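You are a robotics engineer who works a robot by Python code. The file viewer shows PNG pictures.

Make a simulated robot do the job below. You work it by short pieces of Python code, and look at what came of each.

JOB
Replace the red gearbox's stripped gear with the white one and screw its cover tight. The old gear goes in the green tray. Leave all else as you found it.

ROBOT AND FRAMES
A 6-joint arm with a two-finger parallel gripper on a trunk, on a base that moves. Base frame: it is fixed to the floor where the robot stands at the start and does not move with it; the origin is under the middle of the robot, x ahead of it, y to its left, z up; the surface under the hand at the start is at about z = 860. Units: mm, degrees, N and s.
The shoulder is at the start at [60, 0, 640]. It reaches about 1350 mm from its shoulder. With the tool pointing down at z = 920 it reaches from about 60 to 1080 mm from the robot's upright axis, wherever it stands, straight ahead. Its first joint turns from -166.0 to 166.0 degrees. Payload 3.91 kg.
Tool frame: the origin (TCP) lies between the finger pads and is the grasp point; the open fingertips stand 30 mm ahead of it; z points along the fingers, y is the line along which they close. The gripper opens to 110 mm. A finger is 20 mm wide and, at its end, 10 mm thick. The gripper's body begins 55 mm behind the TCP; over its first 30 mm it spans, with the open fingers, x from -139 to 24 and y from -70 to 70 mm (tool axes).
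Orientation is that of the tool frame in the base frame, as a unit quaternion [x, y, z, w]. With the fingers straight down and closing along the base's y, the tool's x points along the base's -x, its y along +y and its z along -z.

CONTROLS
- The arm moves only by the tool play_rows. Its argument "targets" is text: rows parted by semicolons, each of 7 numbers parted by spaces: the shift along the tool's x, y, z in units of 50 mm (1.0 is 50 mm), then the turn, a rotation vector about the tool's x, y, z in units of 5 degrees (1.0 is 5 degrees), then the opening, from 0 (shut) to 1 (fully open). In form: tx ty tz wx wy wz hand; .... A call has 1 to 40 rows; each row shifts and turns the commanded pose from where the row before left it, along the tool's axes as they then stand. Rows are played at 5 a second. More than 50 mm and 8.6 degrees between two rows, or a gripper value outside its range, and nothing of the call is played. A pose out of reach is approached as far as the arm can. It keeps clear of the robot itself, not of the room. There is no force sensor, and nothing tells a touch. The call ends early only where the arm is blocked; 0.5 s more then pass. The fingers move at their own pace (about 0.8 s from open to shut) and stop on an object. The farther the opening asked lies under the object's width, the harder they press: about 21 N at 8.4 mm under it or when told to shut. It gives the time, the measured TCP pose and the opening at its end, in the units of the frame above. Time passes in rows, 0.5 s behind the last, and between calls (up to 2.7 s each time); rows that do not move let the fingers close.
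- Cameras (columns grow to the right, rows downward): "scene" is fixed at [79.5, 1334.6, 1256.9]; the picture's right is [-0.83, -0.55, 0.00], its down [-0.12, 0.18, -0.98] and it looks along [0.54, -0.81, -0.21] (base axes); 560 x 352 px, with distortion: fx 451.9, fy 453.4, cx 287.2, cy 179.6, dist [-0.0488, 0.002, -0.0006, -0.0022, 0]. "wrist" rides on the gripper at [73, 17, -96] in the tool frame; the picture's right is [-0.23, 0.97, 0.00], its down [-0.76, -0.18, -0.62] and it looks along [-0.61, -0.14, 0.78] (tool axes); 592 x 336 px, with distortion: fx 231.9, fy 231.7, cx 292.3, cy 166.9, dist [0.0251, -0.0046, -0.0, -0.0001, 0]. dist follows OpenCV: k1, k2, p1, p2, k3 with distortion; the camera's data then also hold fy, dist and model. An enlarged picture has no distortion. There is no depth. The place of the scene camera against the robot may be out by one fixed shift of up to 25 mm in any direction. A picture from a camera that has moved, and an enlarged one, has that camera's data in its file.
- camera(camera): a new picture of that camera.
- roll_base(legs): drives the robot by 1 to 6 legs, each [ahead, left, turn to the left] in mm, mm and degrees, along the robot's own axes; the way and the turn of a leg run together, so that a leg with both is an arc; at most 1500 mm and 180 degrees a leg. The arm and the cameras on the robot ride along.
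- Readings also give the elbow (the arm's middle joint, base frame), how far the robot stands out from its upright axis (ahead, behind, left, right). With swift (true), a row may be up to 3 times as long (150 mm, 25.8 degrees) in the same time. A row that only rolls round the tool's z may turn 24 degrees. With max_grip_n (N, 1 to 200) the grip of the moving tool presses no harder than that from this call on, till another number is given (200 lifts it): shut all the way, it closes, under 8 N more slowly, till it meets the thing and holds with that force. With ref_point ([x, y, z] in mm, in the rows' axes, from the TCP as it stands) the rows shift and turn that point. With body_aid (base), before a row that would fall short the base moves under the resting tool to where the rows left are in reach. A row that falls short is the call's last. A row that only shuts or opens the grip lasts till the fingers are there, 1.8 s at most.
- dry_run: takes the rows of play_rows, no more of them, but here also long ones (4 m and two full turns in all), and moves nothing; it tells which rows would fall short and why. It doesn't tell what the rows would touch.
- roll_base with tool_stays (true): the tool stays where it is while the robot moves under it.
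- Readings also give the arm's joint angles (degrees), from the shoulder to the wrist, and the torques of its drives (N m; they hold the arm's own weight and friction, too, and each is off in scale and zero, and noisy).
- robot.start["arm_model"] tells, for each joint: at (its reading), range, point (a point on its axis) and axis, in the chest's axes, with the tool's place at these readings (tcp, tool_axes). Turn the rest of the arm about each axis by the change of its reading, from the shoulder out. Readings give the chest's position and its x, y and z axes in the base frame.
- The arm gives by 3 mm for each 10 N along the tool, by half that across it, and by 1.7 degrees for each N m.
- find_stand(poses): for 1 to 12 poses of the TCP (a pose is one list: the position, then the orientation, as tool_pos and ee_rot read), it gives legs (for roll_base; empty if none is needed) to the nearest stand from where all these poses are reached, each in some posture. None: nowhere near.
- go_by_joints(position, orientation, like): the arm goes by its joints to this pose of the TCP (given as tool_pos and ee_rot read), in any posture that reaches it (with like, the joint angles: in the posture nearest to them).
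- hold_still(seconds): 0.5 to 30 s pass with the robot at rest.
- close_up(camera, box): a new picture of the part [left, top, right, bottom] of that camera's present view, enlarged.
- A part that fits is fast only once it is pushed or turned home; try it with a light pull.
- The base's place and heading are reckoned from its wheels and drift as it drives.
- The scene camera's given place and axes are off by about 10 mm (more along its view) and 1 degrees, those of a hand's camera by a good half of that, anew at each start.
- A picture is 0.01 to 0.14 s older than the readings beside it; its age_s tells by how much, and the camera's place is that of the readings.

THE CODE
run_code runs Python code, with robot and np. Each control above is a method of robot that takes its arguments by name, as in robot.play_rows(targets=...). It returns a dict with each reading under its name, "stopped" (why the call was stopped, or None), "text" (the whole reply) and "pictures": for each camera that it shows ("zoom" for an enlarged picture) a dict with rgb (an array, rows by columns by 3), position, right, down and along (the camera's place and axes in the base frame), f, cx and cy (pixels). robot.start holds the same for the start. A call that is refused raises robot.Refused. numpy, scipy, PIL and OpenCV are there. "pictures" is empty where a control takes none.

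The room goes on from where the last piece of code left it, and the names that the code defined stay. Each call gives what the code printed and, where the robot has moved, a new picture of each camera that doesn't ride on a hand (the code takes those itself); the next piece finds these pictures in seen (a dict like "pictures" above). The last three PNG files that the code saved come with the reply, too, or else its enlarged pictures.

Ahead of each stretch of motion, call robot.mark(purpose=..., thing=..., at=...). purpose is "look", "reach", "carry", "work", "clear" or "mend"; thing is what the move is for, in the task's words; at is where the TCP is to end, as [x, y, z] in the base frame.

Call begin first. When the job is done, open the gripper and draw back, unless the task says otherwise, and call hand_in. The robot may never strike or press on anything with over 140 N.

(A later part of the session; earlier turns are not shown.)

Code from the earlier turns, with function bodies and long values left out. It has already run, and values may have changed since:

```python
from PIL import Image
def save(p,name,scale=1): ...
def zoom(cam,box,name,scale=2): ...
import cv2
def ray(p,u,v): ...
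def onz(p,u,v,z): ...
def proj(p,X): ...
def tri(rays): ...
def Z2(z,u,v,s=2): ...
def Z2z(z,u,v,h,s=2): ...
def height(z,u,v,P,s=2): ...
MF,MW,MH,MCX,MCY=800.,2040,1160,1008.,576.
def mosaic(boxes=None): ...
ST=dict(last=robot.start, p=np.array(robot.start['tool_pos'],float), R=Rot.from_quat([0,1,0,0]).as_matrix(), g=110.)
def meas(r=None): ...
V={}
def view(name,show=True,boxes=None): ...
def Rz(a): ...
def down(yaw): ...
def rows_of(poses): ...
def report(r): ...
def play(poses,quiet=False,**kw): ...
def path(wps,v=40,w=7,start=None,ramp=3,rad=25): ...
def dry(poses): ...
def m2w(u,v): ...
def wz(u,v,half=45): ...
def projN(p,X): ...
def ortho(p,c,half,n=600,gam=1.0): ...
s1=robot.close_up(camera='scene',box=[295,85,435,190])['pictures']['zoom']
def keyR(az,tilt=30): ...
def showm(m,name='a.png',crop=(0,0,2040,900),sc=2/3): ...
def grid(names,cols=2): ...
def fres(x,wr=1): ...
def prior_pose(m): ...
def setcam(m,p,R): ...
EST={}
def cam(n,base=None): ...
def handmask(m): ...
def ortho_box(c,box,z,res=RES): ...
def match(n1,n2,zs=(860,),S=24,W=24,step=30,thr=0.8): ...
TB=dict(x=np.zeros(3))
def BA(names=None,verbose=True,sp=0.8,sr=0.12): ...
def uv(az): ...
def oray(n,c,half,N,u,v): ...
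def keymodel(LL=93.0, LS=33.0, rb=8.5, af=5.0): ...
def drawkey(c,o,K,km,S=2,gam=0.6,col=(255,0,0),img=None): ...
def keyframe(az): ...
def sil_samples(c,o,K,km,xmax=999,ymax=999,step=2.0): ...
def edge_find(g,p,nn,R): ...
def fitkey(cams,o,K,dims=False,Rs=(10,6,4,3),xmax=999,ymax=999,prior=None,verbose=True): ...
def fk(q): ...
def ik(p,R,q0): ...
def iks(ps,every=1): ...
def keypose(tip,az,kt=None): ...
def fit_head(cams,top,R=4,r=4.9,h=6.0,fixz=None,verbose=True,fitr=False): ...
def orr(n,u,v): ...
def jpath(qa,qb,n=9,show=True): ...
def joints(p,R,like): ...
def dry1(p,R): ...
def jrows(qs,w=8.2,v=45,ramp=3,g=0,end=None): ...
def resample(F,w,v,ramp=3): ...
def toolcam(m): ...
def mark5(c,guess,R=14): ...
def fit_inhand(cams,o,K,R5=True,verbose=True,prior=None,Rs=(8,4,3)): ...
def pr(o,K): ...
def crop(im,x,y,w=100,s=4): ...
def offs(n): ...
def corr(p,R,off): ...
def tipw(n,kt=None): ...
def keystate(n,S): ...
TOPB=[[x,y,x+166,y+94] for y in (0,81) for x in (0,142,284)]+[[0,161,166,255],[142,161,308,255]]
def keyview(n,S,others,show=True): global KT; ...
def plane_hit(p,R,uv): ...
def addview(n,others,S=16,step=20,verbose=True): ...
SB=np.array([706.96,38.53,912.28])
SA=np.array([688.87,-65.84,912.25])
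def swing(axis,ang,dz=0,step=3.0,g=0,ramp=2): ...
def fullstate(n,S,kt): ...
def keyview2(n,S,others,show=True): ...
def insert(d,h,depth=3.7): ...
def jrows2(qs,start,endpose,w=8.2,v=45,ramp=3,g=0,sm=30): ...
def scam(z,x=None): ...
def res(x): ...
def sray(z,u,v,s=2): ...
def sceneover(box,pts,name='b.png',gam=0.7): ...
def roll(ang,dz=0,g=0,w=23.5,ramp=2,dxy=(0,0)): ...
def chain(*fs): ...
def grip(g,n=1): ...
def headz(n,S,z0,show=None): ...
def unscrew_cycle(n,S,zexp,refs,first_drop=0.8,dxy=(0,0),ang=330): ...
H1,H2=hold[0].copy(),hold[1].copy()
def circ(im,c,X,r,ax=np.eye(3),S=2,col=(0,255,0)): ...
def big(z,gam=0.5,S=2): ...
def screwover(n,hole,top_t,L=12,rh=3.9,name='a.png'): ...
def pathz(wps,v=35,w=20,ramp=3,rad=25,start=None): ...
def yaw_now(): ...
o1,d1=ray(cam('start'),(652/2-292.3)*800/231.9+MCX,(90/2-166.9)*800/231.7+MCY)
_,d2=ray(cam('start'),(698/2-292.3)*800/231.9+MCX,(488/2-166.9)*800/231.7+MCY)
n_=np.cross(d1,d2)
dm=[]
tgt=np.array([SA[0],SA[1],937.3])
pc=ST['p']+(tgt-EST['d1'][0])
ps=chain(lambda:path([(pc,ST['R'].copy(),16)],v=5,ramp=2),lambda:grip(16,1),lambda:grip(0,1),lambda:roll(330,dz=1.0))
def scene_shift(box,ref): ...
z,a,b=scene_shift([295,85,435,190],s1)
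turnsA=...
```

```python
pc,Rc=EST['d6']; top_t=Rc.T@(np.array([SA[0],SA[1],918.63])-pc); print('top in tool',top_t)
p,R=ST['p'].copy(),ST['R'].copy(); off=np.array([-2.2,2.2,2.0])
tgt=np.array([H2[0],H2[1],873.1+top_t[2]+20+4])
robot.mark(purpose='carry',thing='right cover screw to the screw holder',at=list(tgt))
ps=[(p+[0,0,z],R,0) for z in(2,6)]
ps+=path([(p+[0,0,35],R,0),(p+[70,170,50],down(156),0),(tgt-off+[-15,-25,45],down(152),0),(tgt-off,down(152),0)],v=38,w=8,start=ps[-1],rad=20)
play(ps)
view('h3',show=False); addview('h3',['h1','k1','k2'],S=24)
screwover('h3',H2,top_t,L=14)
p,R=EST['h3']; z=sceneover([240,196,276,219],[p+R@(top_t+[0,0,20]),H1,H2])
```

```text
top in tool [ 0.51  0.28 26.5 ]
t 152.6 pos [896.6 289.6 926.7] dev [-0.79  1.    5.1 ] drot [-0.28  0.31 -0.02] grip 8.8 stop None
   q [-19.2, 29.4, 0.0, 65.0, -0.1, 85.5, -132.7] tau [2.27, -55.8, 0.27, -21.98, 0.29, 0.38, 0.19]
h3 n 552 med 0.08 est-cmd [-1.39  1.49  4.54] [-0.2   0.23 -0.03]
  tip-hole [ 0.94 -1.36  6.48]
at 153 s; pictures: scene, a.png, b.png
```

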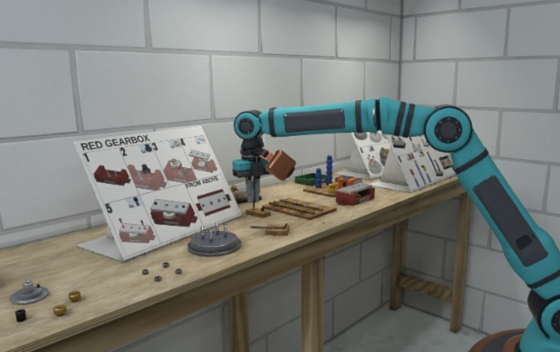

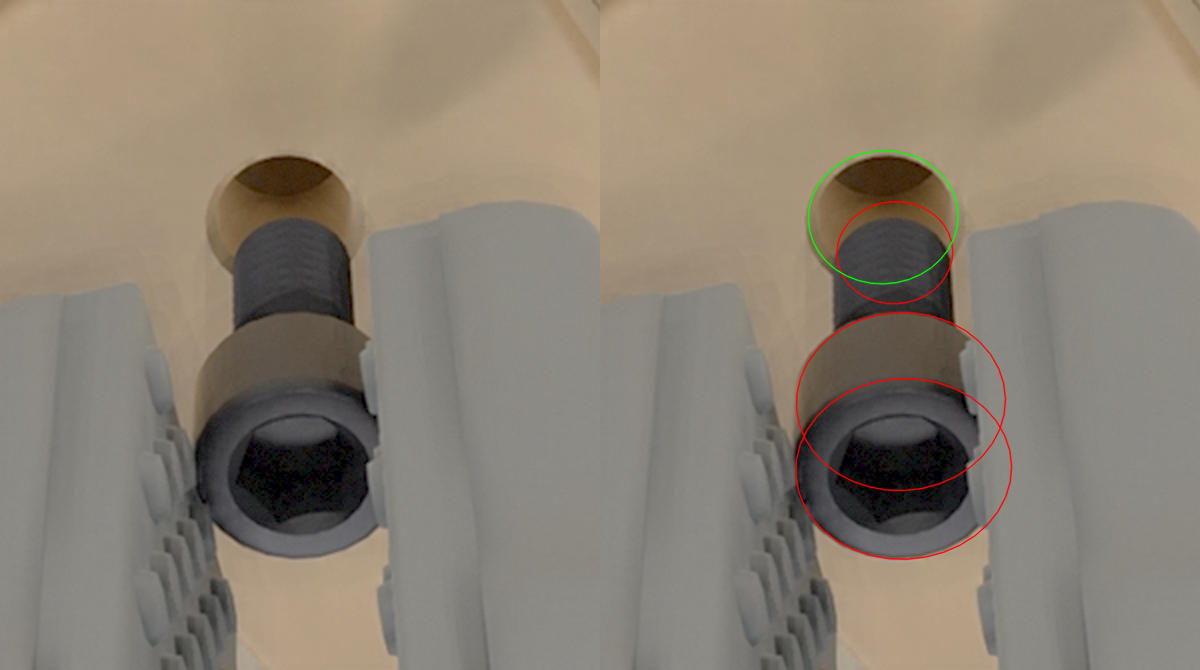

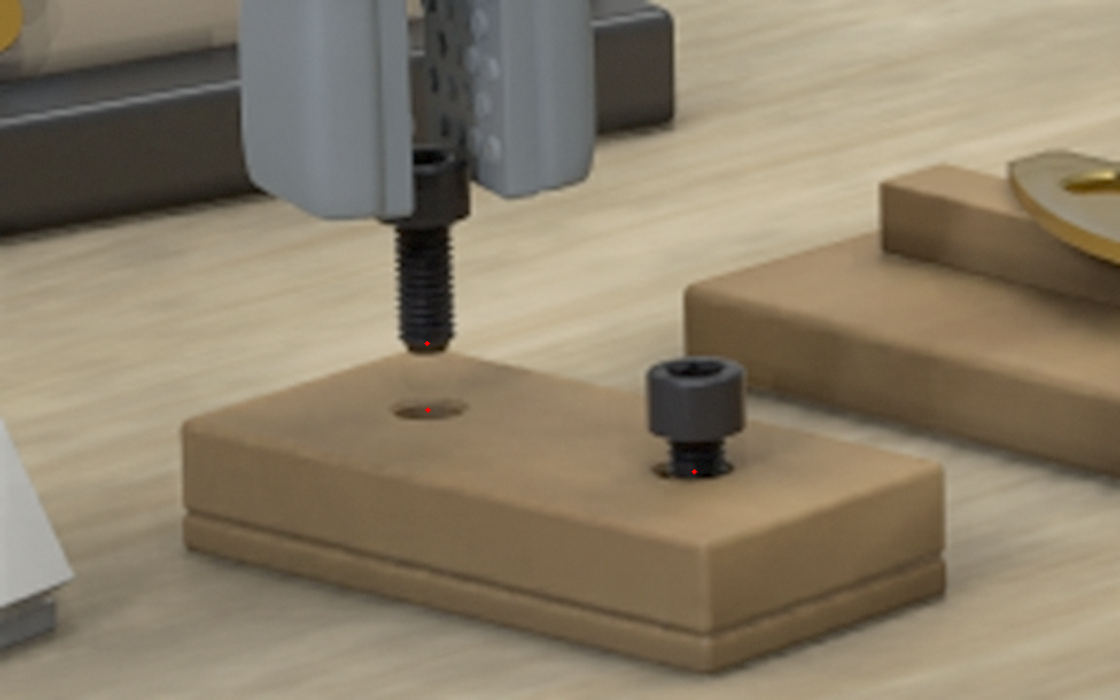

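```python
p,R=ST['p'].copy(),ST['R'].copy(); d=np.array([-1.05,1.15,0])
robot.mark(purpose='carry',thing='right cover screw into the screw holder',at=list(p+d+[0,0,-15.7]))
play([(p+d*min(1,z/3)+[0,0,-z],R,0) for z in(1.5,3.2,5.2,8,11,13.8,15.7,15.7)]+[(p+d+[0,0,-15.7],R,16)]*2)
view('h4',show=False,boxes=TOPB); addview('h4',['h3']); zh2=headz('h4',H2,883.2,'b.png')
def bench(names,box=(520,1060,-300,560),res=0.65):
    x0,x1,y0,y1=box; xs=np.arange(x1,x0,-res); ys=np.arange(y1,y0,-res)
    X=np.zeros((len(xs),len(ys),3),np.float32); X[...,0]=xs[:,None]; X[...,1]=ys[None,:]; X[...,2]=860+TB['x'][0]
    out=np.zeros(X.shape,np.uint8); best=np.full(X.shape[:2],1e9)
    for n in names:
        c=cam(n); mk=V[n].get('mask'); mk=handmask(V[n]) if mk is None else mk
        d=(X-c['position'])@c['along']; uv_=projN(c,X).astype(np.float32); uv_[d<20]=-10
        im=cv2.remap(cv2.GaussianBlur(c['rgb'],(0,0),1),uv_[...,0],uv_[...,1],cv2.INTER_LINEAR); ok=cv2.remap(mk,uv_[...,0],uv_[...,1],cv2.INTER_NEAREST)>0
        sc=np.linalg.norm((X-c['position'])[...,:2],axis=2)/(c['position'][2]-860); t=ok&(sc<best); out[t]=im[t]; best[t]=sc[t]
    for x in range(int(x0//100*100+100),x1,100): cv2.line(out,(0,int((x1-x)/res)),(len(ys),int((x1-x)/res)),(255,255,255),1); cv2.putText(out,str(x),(2,int((x1-x)/res)-3),0,0.5,(255,0,0),1)
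    for y in range(int(y0//100*100+100),y1,100): cv2.line(out,(int((y1-y)/res),0),(int((y1-y)/res),len(xs)),(255,255,255),1); cv2.putText(out,str(y),(int((y1-y)/res)+2,14),0,0.5,(255,0,0),1)
    return out
Image.fromarray(bench(['start','gb1','k1','k2','c1','c3','h1','h3','b1'])).save('a.png')
```

```text
t 154.8 pos [895.1 291.3 910.5] dev [-1.24  1.55  4.6 ] drot [ 0.08 -0.14  0.09] grip 16.1 stop None
   q [-19.3, 29.2, 0.0, 67.2, 0.0, 83.3, -132.7] tau [0.42, -54.85, 0.42, -23.07, 0.39, 0.14, 0.26]
h4 n 238 med 0.19 est-cmd [-1.6   1.05  3.88] [ 0.03 -0.   -0.04]
  head top z 883.9 spread 0.11
at 155 s; pictures: scene, b.png, a.png
```

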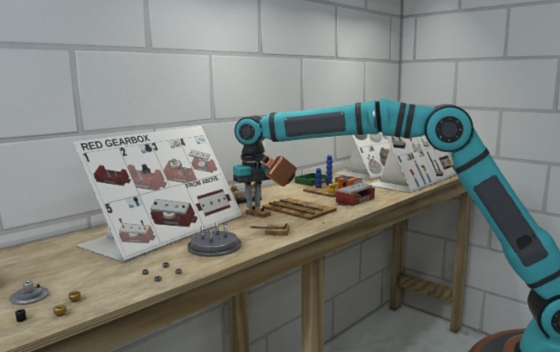

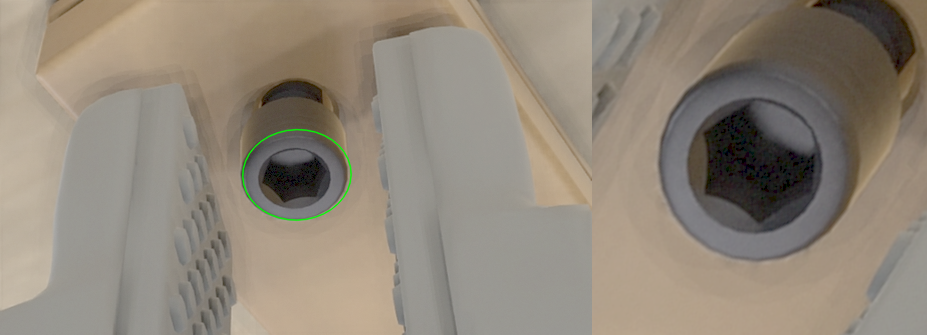

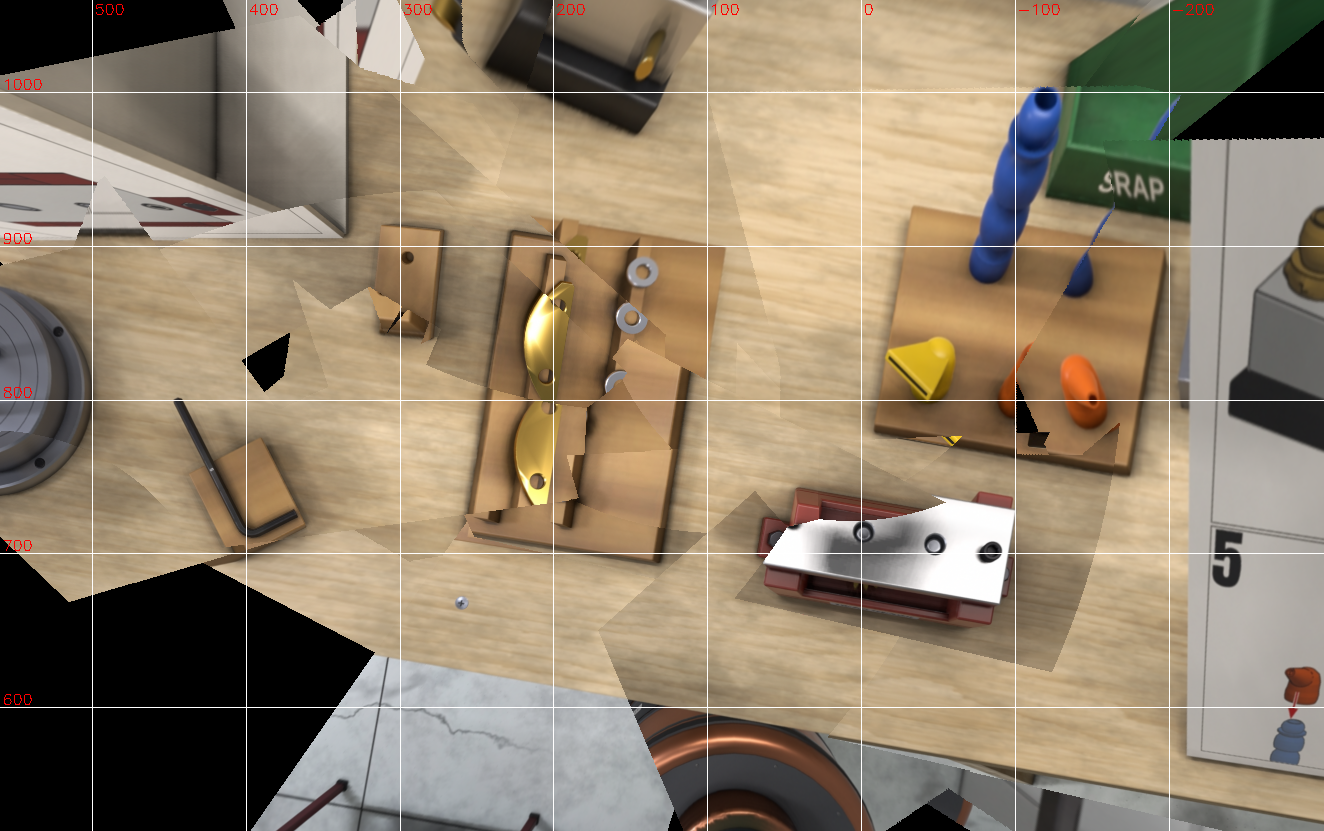

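```python
CC=(SA+SB)/2; GAZ=80.17
off=np.array([-2.5,2.0,4.0]); p=ST['p'].copy()
hov=np.array([CC[0],CC[1],945])-off
robot.mark(purpose='reach',thing='gearbox cover',at=[CC[0],CC[1],929.7])
ps=path([(p+[0,0,22],ST['R'].copy(),16),(p+[-55,-85,65],down(136),40),(hov+[12,25,30],down(86),64),(hov,down(GAZ),64)],v=36,w=8,rad=25)
play(ps)
view('e1',show=False); addview('e1',['c1','c3','gb1','b1','d2'],S=20); showm(V['e1']); print(EST['e1'][0]-CC)
Image.fromarray(ortho(cam('e1'),[CC[0],CC[1],906.3],75,n=900,gam=0.8)).save('b.png')
```

```text
t 159.0 pos [698.6 -12.9 945.9] dev [-1.82  2.76  4.9 ] drot [ 0.09  0.07 -0.15] grip 63.7 stop None
   q [1.3, 4.3, 0.0, 98.2, 0.1, 77.4, -81.3] tau [0.83, -30.68, -0.26, -22.17, 0.3, 0.1, 0.27]
e1 n 589 med 0.11 est-cmd [-1.76  1.96  4.58] [ 0.04  0.17 -0.19]
[ 0.75 -0.04 33.32]
at 159 s; pictures: scene, a.png, b.png
```

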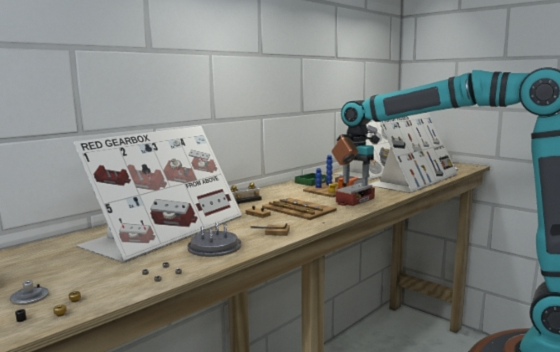

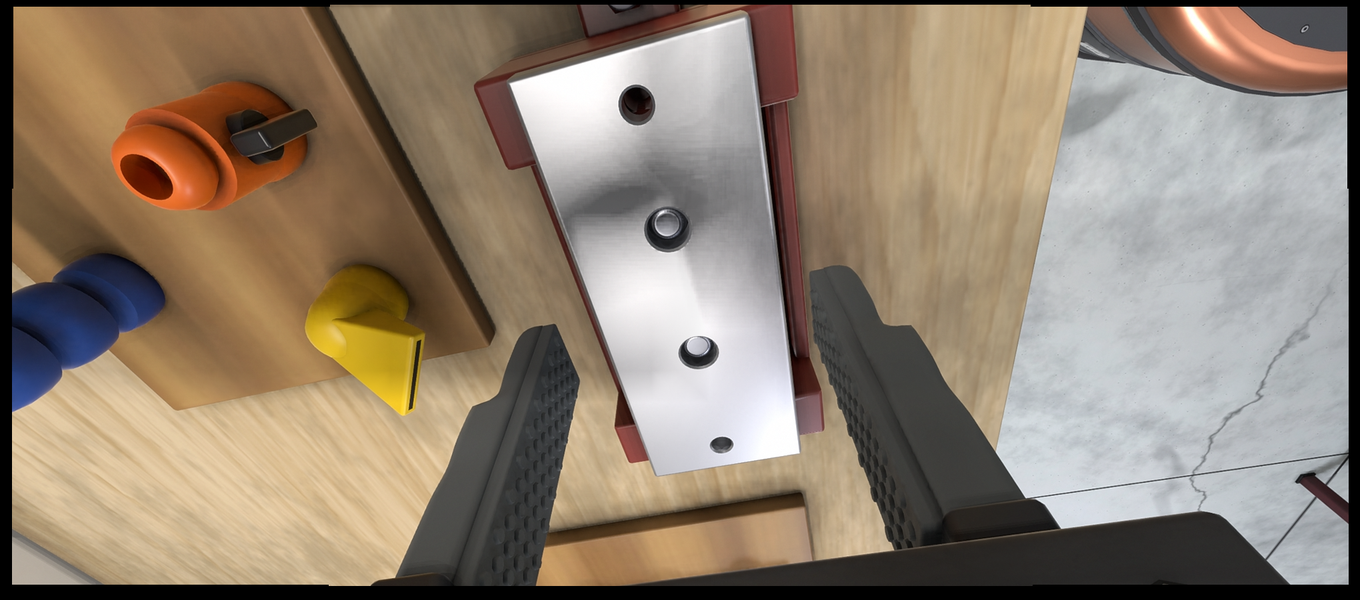

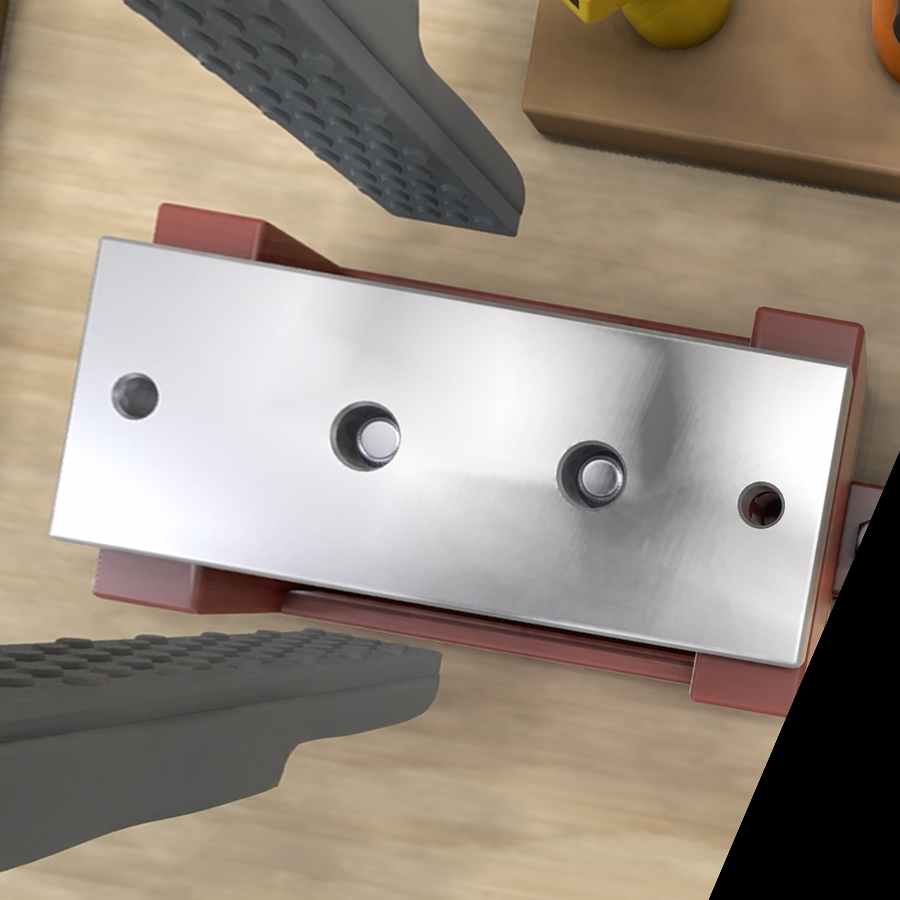

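```python
def moveto(n,tgt,Rt=None):
    """commanded pose that brings the true TCP to tgt, by the offset seen in view n"""
    off=offs(n); return corr(tgt,Rt if Rt is not None else off[1]@ST['R'],off)
tgt=np.array([CC[0],CC[1],929.8]); pc,Rc=moveto('e1',tgt,down(GAZ))
ps=chain(lambda:path([(pc,Rc,60)],v=7,ramp=2),lambda:grip(60,1),lambda:grip(0,1))
play(ps)
view('e2',show=False); addview('e2',['e1','c3','gb1']); print(EST['e2'][0]-tgt)
Image.fromarray(ortho(cam('e2'),[CC[0],CC[1],906.3],75,n=900,gam=0.8)).save('b.png')
z=sceneover([330,175,382,208],[EST['e2'][0]+EST['e2'][1]@[x,y,30] for x in(-10,10) for y in(-25,25)],name='a.png')
```

```text
t 161.1 pos [698.3 -14.4 930.3] dev [-1.37  1.22  5.08] drot [ 0.04  0.17 -0.33] grip 51.7 stop None
   q [1.2, 4.4, 0.0, 99.7, 0.0, 75.7, -81.2] tau [1.25, -31.33, 0.89, -21.36, 0.39, 0.13, 0.11]
e2 n 746 med 0.13 est-cmd [-1.96  2.11  4.98] [ 0.04  0.17 -0.42]
[-0.2   0.15  0.4 ]
at 161 s; pictures: scene, b.png, a.png
```

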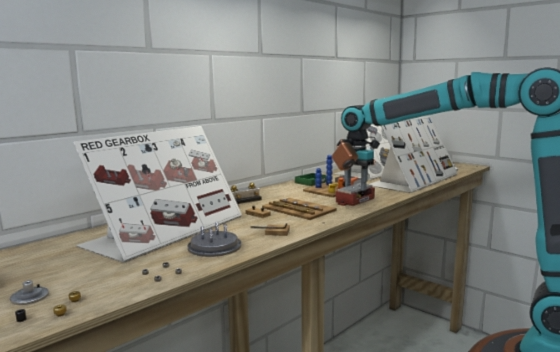

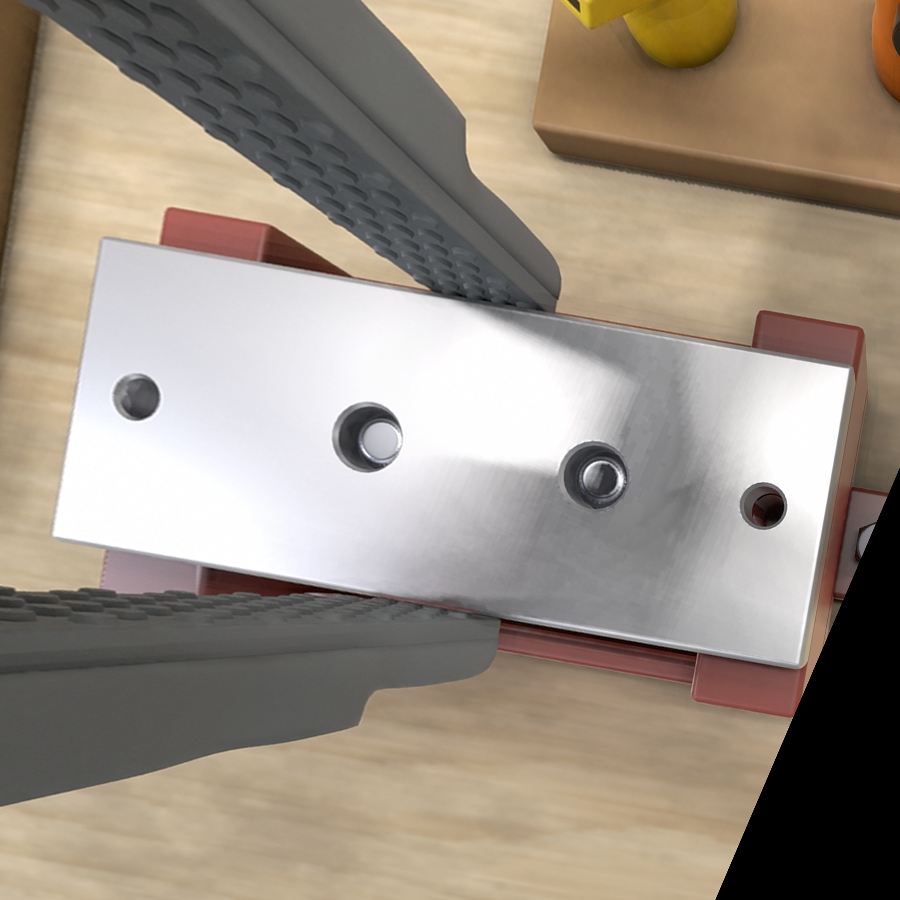

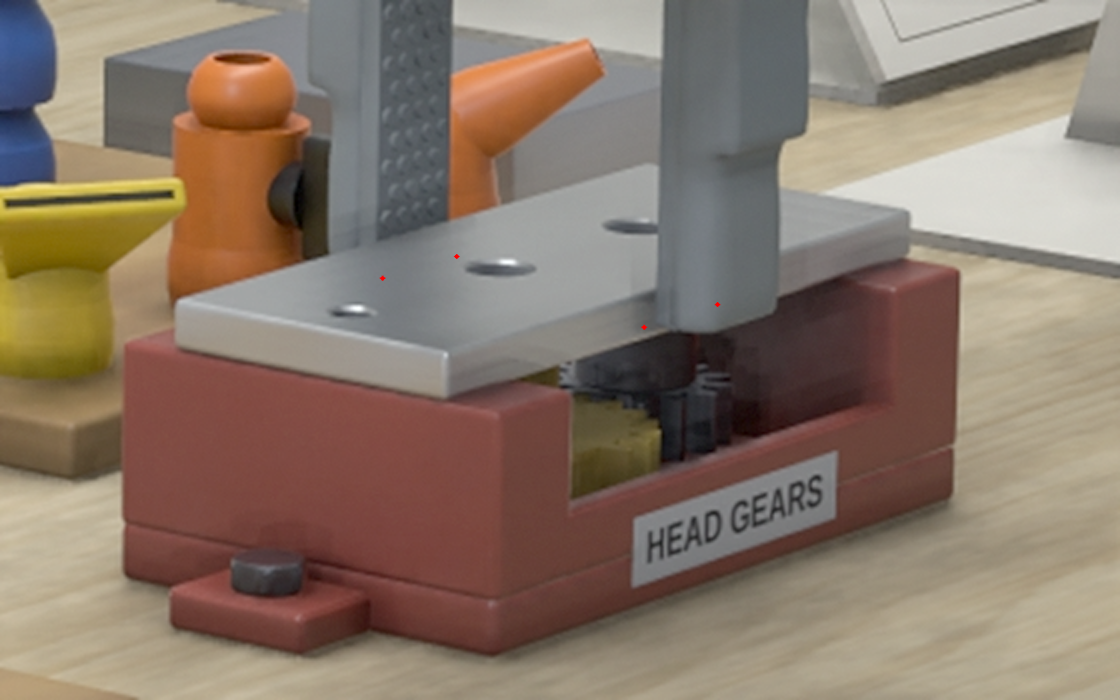

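```python
p,R=ST['p'].copy(),ST['R'].copy(); pe=EST['e2'][0]
CP=np.array([653,160,pe[2]-38.6]); pd=p+(CP-pe)+[0,0,0.3]
robot.mark(purpose='carry',thing='gearbox cover to a free place on the bench',at=list(CP))
ps=[(p+[0,0,z],R,0) for z in(1.5,5,11)]
ps+=path([(p+[0,0,26],R,0),(np.array([pd[0],pd[1]-5,p[2]+24]),R,0),(pd+[0,0,8],R,0)],v=30,start=ps[-1],rad=18,ramp=2)
ps+=[(pd+[0,0,z],R,0) for z in(3.5,1,0)]
play(ps)
view('e3',show=False); addview('e3',['c1','c3','e1','b2','gb1'],S=20); print(EST['e3'][0]-CP); showm(V['e3'])
z=sceneover([285,195,345,232],[EST['e3'][0]+EST['e3'][1]@[x,y,30] for x in(-10,10) for y in(-25,25)],name='b.png')
```

```text
t 164.6 pos [653.3 161.  892.2] dev [-1.66  3.11  5.28] drot [ 0.04  0.17 -0.33] grip 51.7 stop None
   q [-15.3, 3.0, 0.0, 105.5, 0.0, 71.2, -64.7] tau [1.82, -29.15, -0.15, -23.45, 0.44, -0.07, 0.23]
e3 n 324 med 0.09 est-cmd [-1.44  3.97  4.36] [-0.08  0.12 -0.45]
[ 0.52  1.85 -0.32]
at 165 s; pictures: scene, a.png, b.png
```

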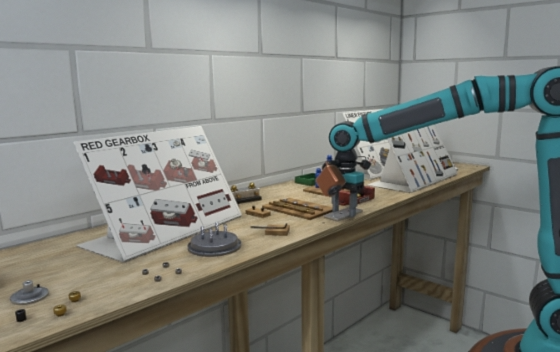

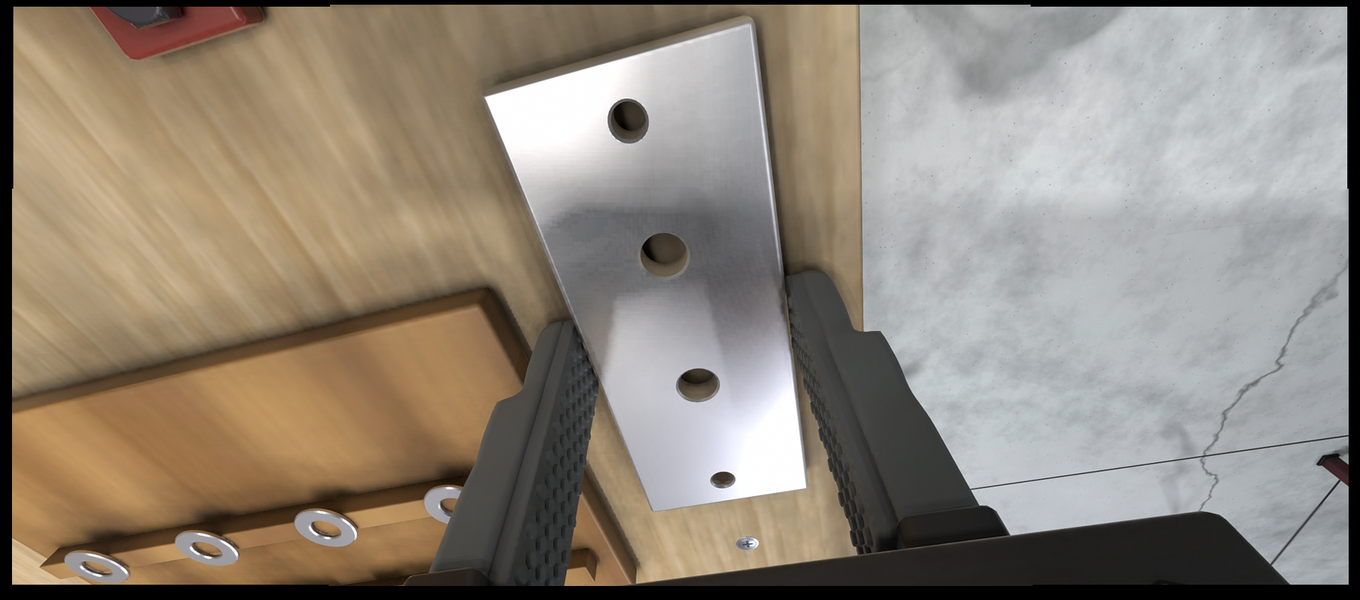

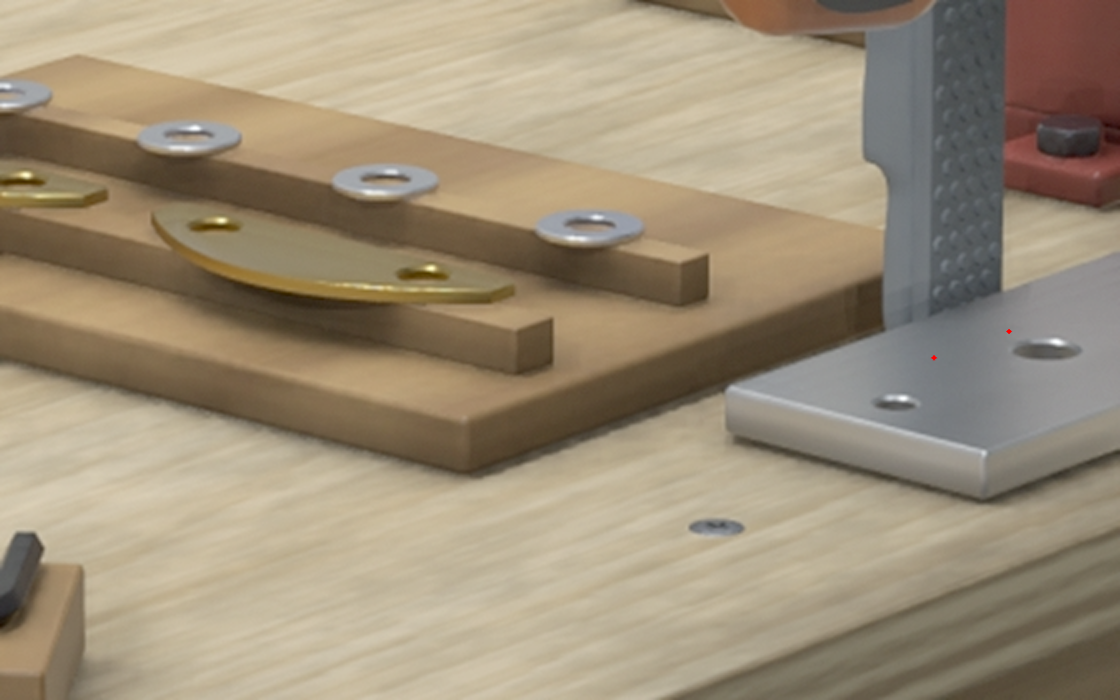

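```python
p,R=ST['p'].copy(),ST['R'].copy(); COVER=(EST['e3'][0].copy(),EST['e3'][1].copy())
G1=np.array([700.6,-0.05,0]); G2=np.array([693.85,-37.8,0])
off=np.array([-1.9,2.4,4.7]); hov=np.array([G1[0],G1[1],952])-off
robot.mark(purpose='reach',thing='stripped gear',at=list(hov+off))
ps=[(p,R,60)]
ps+=path([(p+[0,0,20],R,60),(p+[6,-25,68],R,50),(hov+[-3,15,8],R,36),(hov,R,34)],v=28,start=ps[-1],rad=20)
play(ps)
view('g1',show=False); addview('g1',['c1','c3','gb1','e1','e2'],S=20); showm(V['g1']); print(EST['g1'][0]-G1)
z=sceneover([330,175,382,208],[],name='b.png')
```

```text
t 167.6 pos [699.3  -1.1 950.8] dev [-3.2   1.35  3.5 ] drot [ 0.21  0.16 -0.33] grip 33.7 stop None
   q [0.1, 4.4, 0.0, 97.6, 0.2, 77.8, -80.2] tau [0.39, -29.99, -0.04, -22.59, 0.42, 0.07, 0.36]
g1 n 1692 med 0.09 est-cmd [-2.05  1.82  3.96] [ 0.21  0.11 -0.33]
[ -0.15  -0.58 951.26]
at 168 s; pictures: scene, a.png, b.png
```

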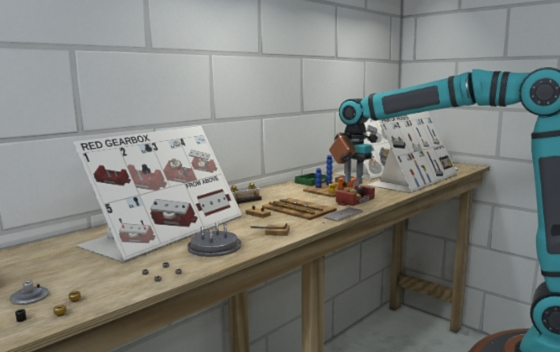

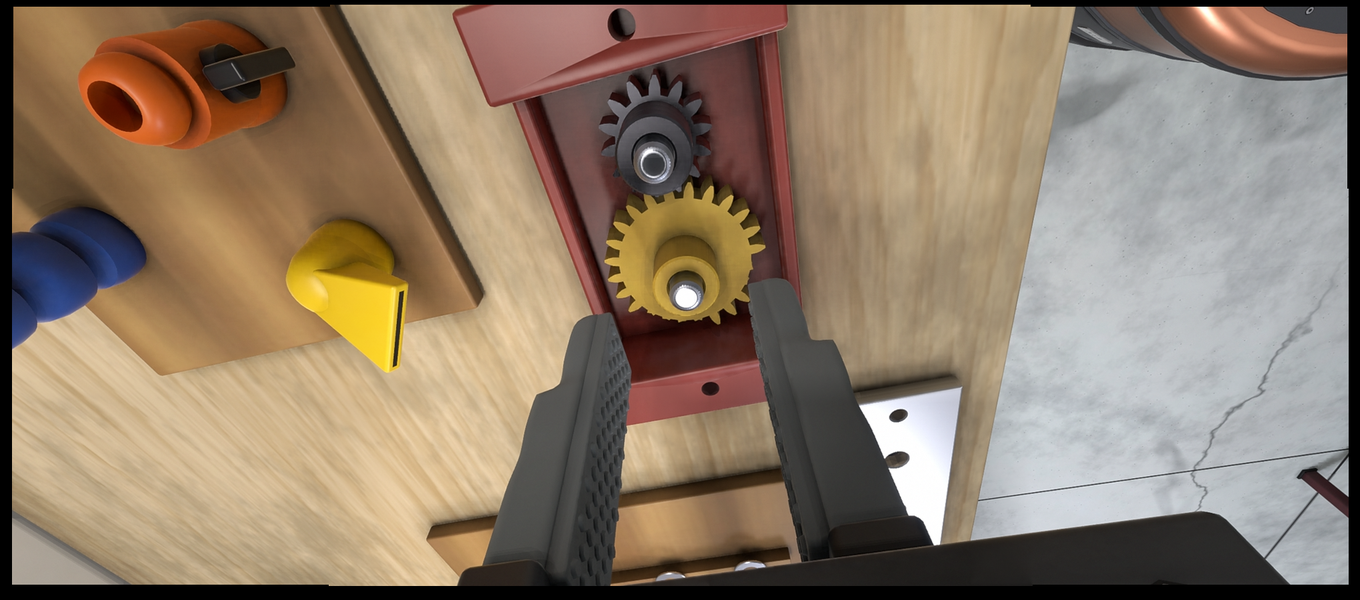

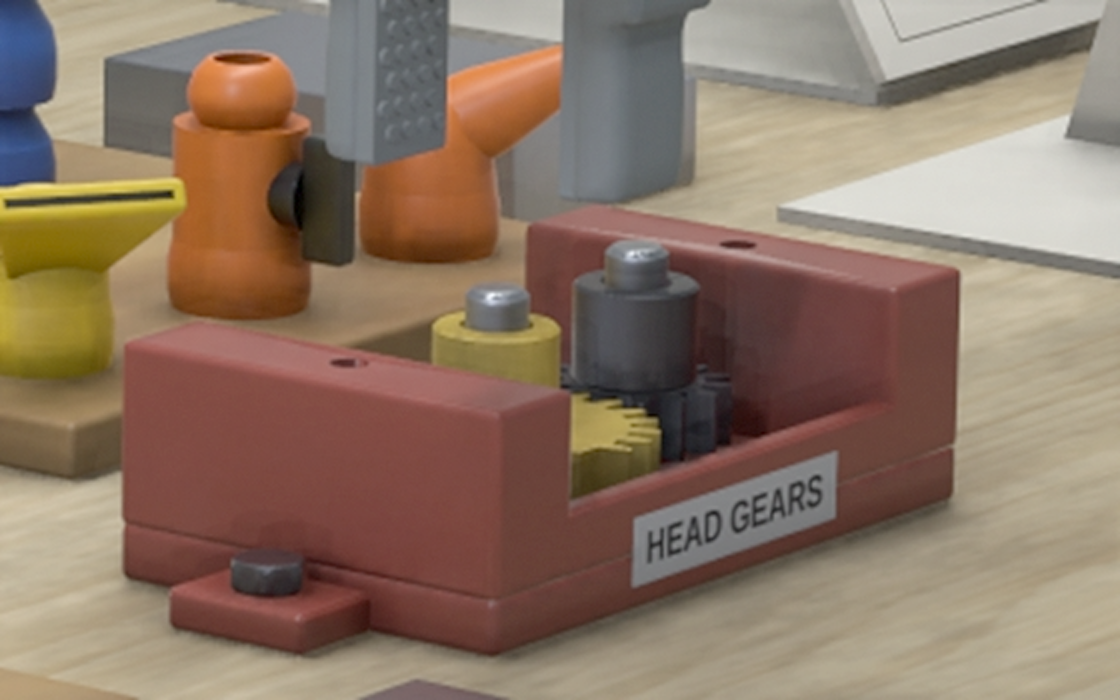

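```python
zs=z
V['g1_a']=wz(*m2w(686*1.5,262*1.5),half=70); V['g1_b']=wz(*m2w(655*1.5,140*1.5),half=70)
c=cam('g1')
for nm,a,b in[('shaft1',(687,297),(497,290)),('shaft2',(653,163),(637,247)),('hub1',(686,288.5),(497,323)),('hub2',(654,152),(636,283)),('holeB',(710,389),(348,362)),('holeA',(622,23),(737,243))]:
    print(nm,tri([ray(c,a[0]*1.5+.25,a[1]*1.5+.25),sray(zs,*b)]))
Image.fromarray(np.hstack([big(V['g1_a'],0.8)[:,250:950],big(V['g1_b'],0.6)[:,250:950]])).save('a.png')
Image.fromarray(np.hstack([ortho(c,[698,-14,zz],45,n=680,gam=0.7) for zz in(883.5,897.5)])).save('b.png')
```

```text
shaft1 (array([700.07,   0.25, 902.8 ]), [0.07, 0.07])
shaft2 (array([693.67, -37.74, 902.9 ]), [0.01, 0.01])
hub1 (array([700.13,   0.22, 897.52]), [0.09, 0.09])
hub2 (array([693.57, -38.36, 896.78]), [0.39, 0.39])
holeB (array([706.97,  38.65, 898.42]), [0.01, 0.01])
holeA (array([688.65, -66.04, 898.45]), [0.27, 0.27])
at 168 s; pictures: a.png, b.png
```

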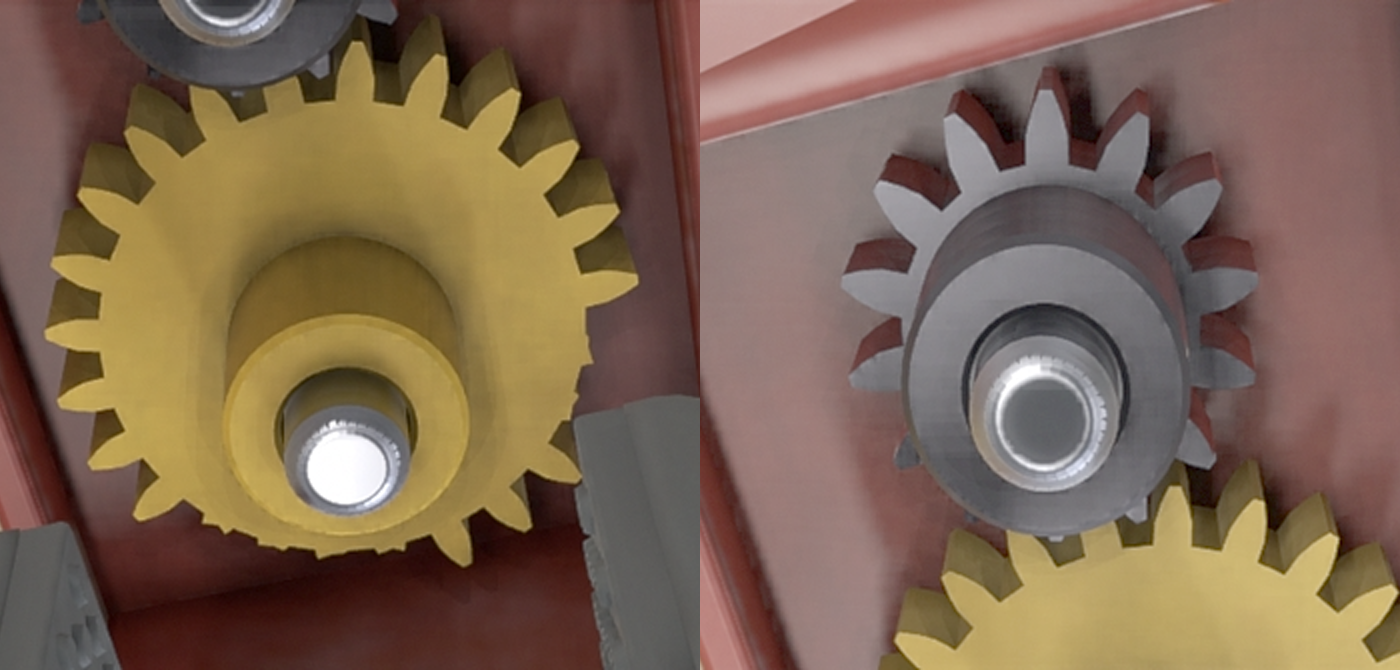

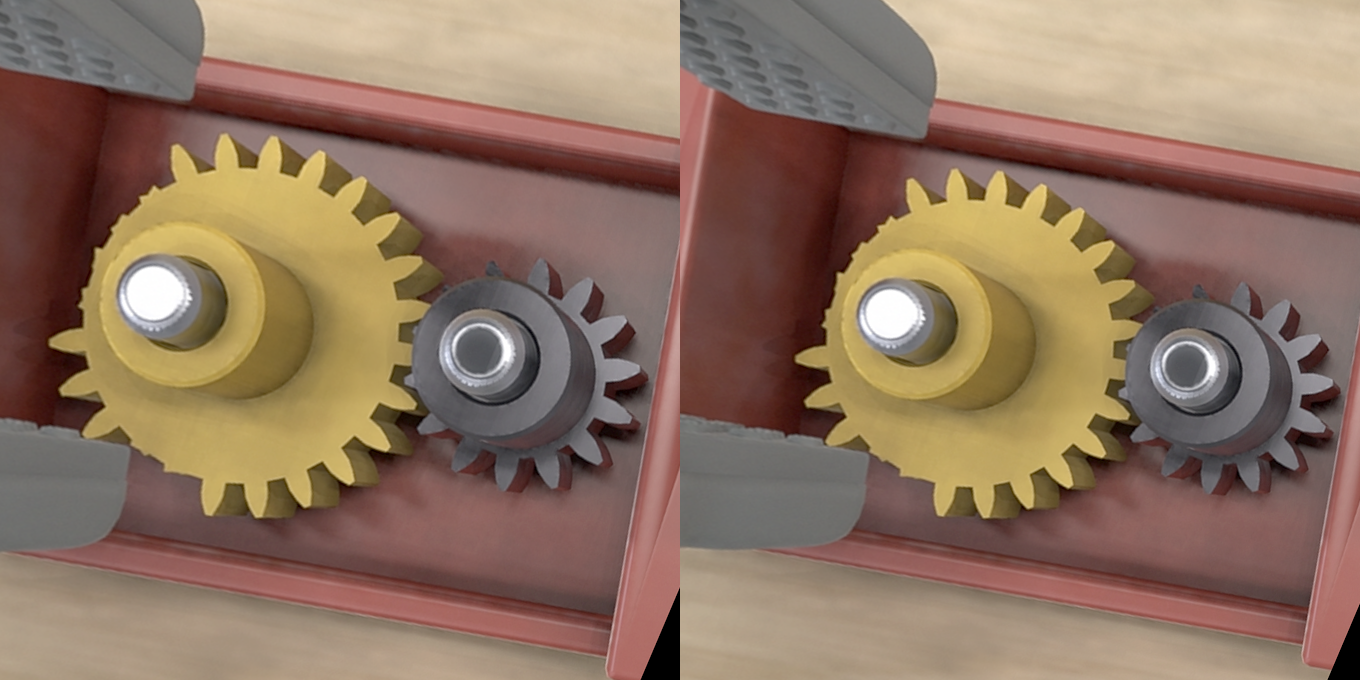

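```python
G1=np.array([700.1,0.23,0]); G2=np.array([693.67,-37.74,0]); ZT=859.5
c=cam('k1'); print('wall junction',[onz(c,u*1.5,v*1.5,ZT) for u,v in((20,418),(340,522))])
c=cam('gb1')
print('liner base',[onz(c,u,v,ZT+3) for u,v in((275,612),(487,868))], 'front corner',onz(c,268,617,ZT+8))
o1,d1=ray(c,268,617); _,d2=ray(c,192,876); n_=np.cross(d1,d2)
zl=robot.close_up(camera='scene',box=[285,95,405,195])['pictures']['zoom']; save(zl,'a.png',2)
ztr=robot.close_up(camera='scene',box=[288,163,340,196])['pictures']['zoom']; save(ztr,'b.png',2)
print('tray front',onz(c,900,760,ZT),[onz(c,u,v,ZT+25) for u,v in((893,800),(908,876))])
```

```text
wall junction [array([1059.02, -181.67,  859.5 ]), array([1108.72,   74.85,  859.5 ])]
liner base [array([ 781.01, -338.04,  862.5 ]), array([ 968.49, -371.56,  862.5 ])] front corner [ 779.76 -335.97  867.5 ]
tray front [ 933.13 -118.33  859.5 ] [array([ 930.7 , -118.11,  884.5 ]), array([ 993.88, -130.84,  884.5 ])]
at 168 s; pictures: a.png, b.png
```

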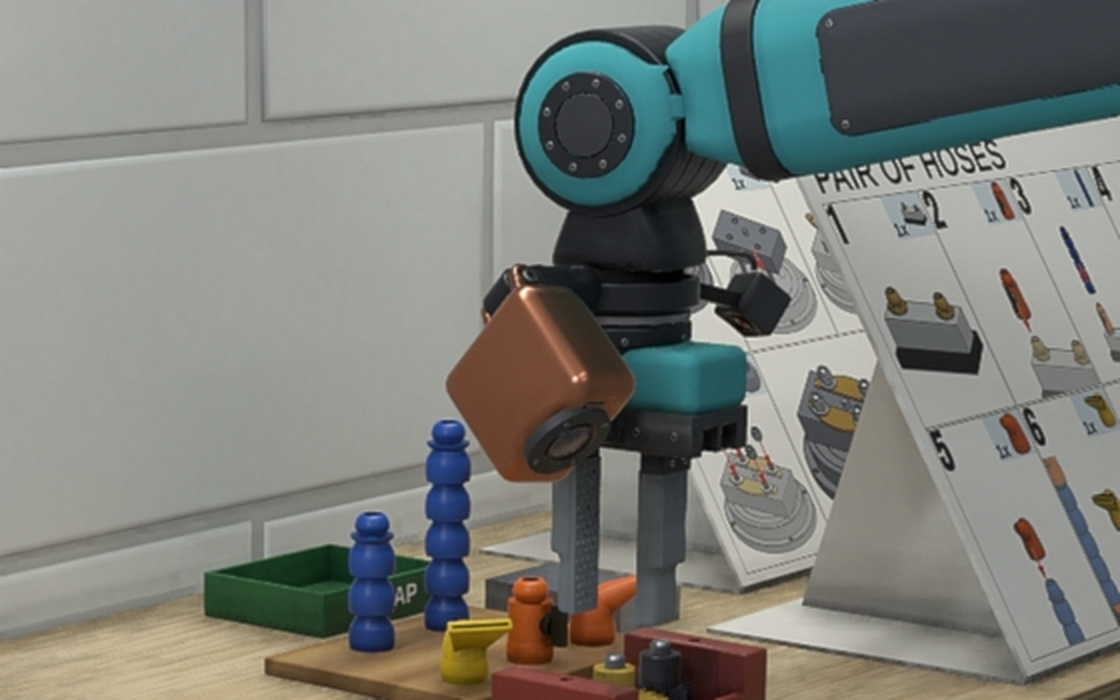

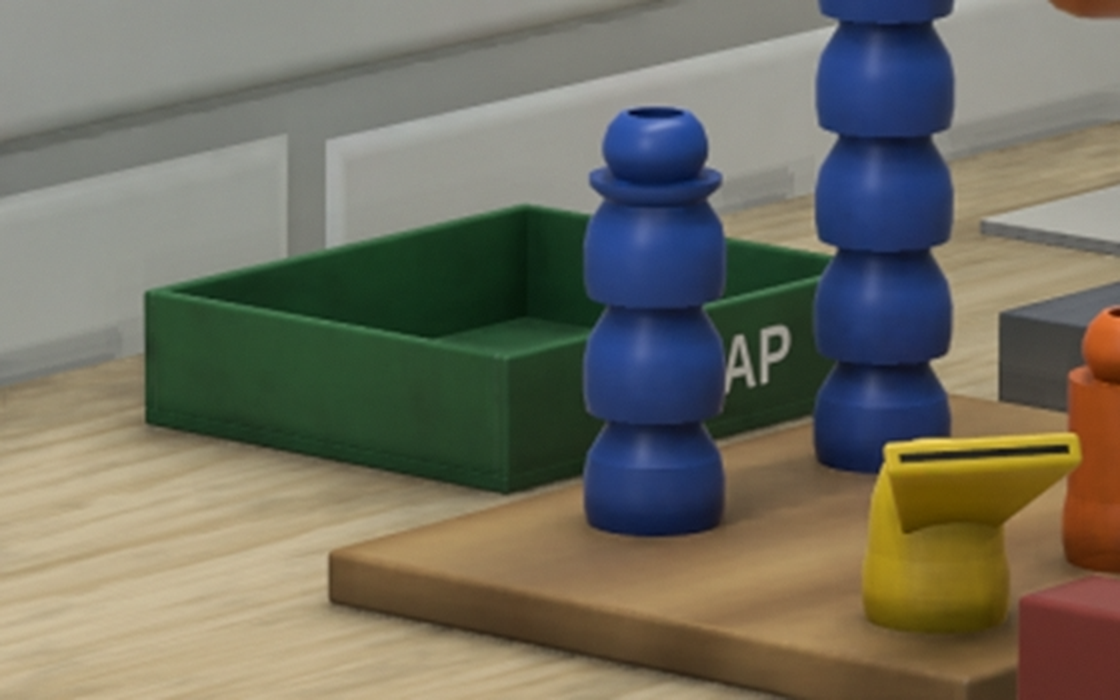

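```python
def sz(z,u,v,h):
    o,d=sray(z,u,v); return o+d*(h-o[2])/d[2]
t1=sz(ztr,507,491,ZT); t2=sz(ztr,147,422,ZT); o_,d_=sray(ztr,507,357); t=((t1-o_)[:2]@d_[:2])/(d_[:2]@d_[:2]); ht=(o_+t*d_)[2]
t3=sz(ztr,527,206,ht); print(t1,t2,ht,t3,'floor',sz(ztr,527,318,ZT+3))
TC=(t1+t3)/2; print('tray centre',TC,np.linalg.norm(t1-t2),np.linalg.norm((t3-t2)[:2]))
tgt=np.array([G1[0],G1[1],915.3]); pc,Rc=moveto('g1',tgt,down(GAZ))
robot.mark(purpose='reach',thing='stripped gear',at=list(tgt))
play(chain(lambda:path([(pc,Rc,28)],v=12,ramp=2),lambda:grip(28,1),lambda:grip(0,1)))
view('g2',show=False); addview('g2',['g1','e2']); print(EST['g2'][0]-tgt); showm(V['g2'])
```

```text
[ 931.9  -119.42  859.5 ] [1018.48 -133.56  859.5 ] 884.3653525441669 [ 998.5  -239.77  884.37] floor [ 997.44 -238.04  862.5 ]
tray centre [ 965.2  -179.6   871.93] 87.731627572386 108.07047695479876
t 169.4 pos [700.6  -0.  915.7] dev [-1.55  1.59  4.36] drot [-0.04  0.05  0.  ] grip 18.6 stop None
   q [-0.2, 4.9, 0.0, 100.8, -0.3, 74.1, -80.2] tau [-0.35, -31.04, 0.21, -21.67, 0.6, 0.38, 0.26]
g2 n 862 med 0.1 est-cmd [-1.94  2.76  4.07] [-0.08  0.03 -0.1 ]
[0.11 0.95 0.11]
at 169 s; pictures: scene, a.png
```

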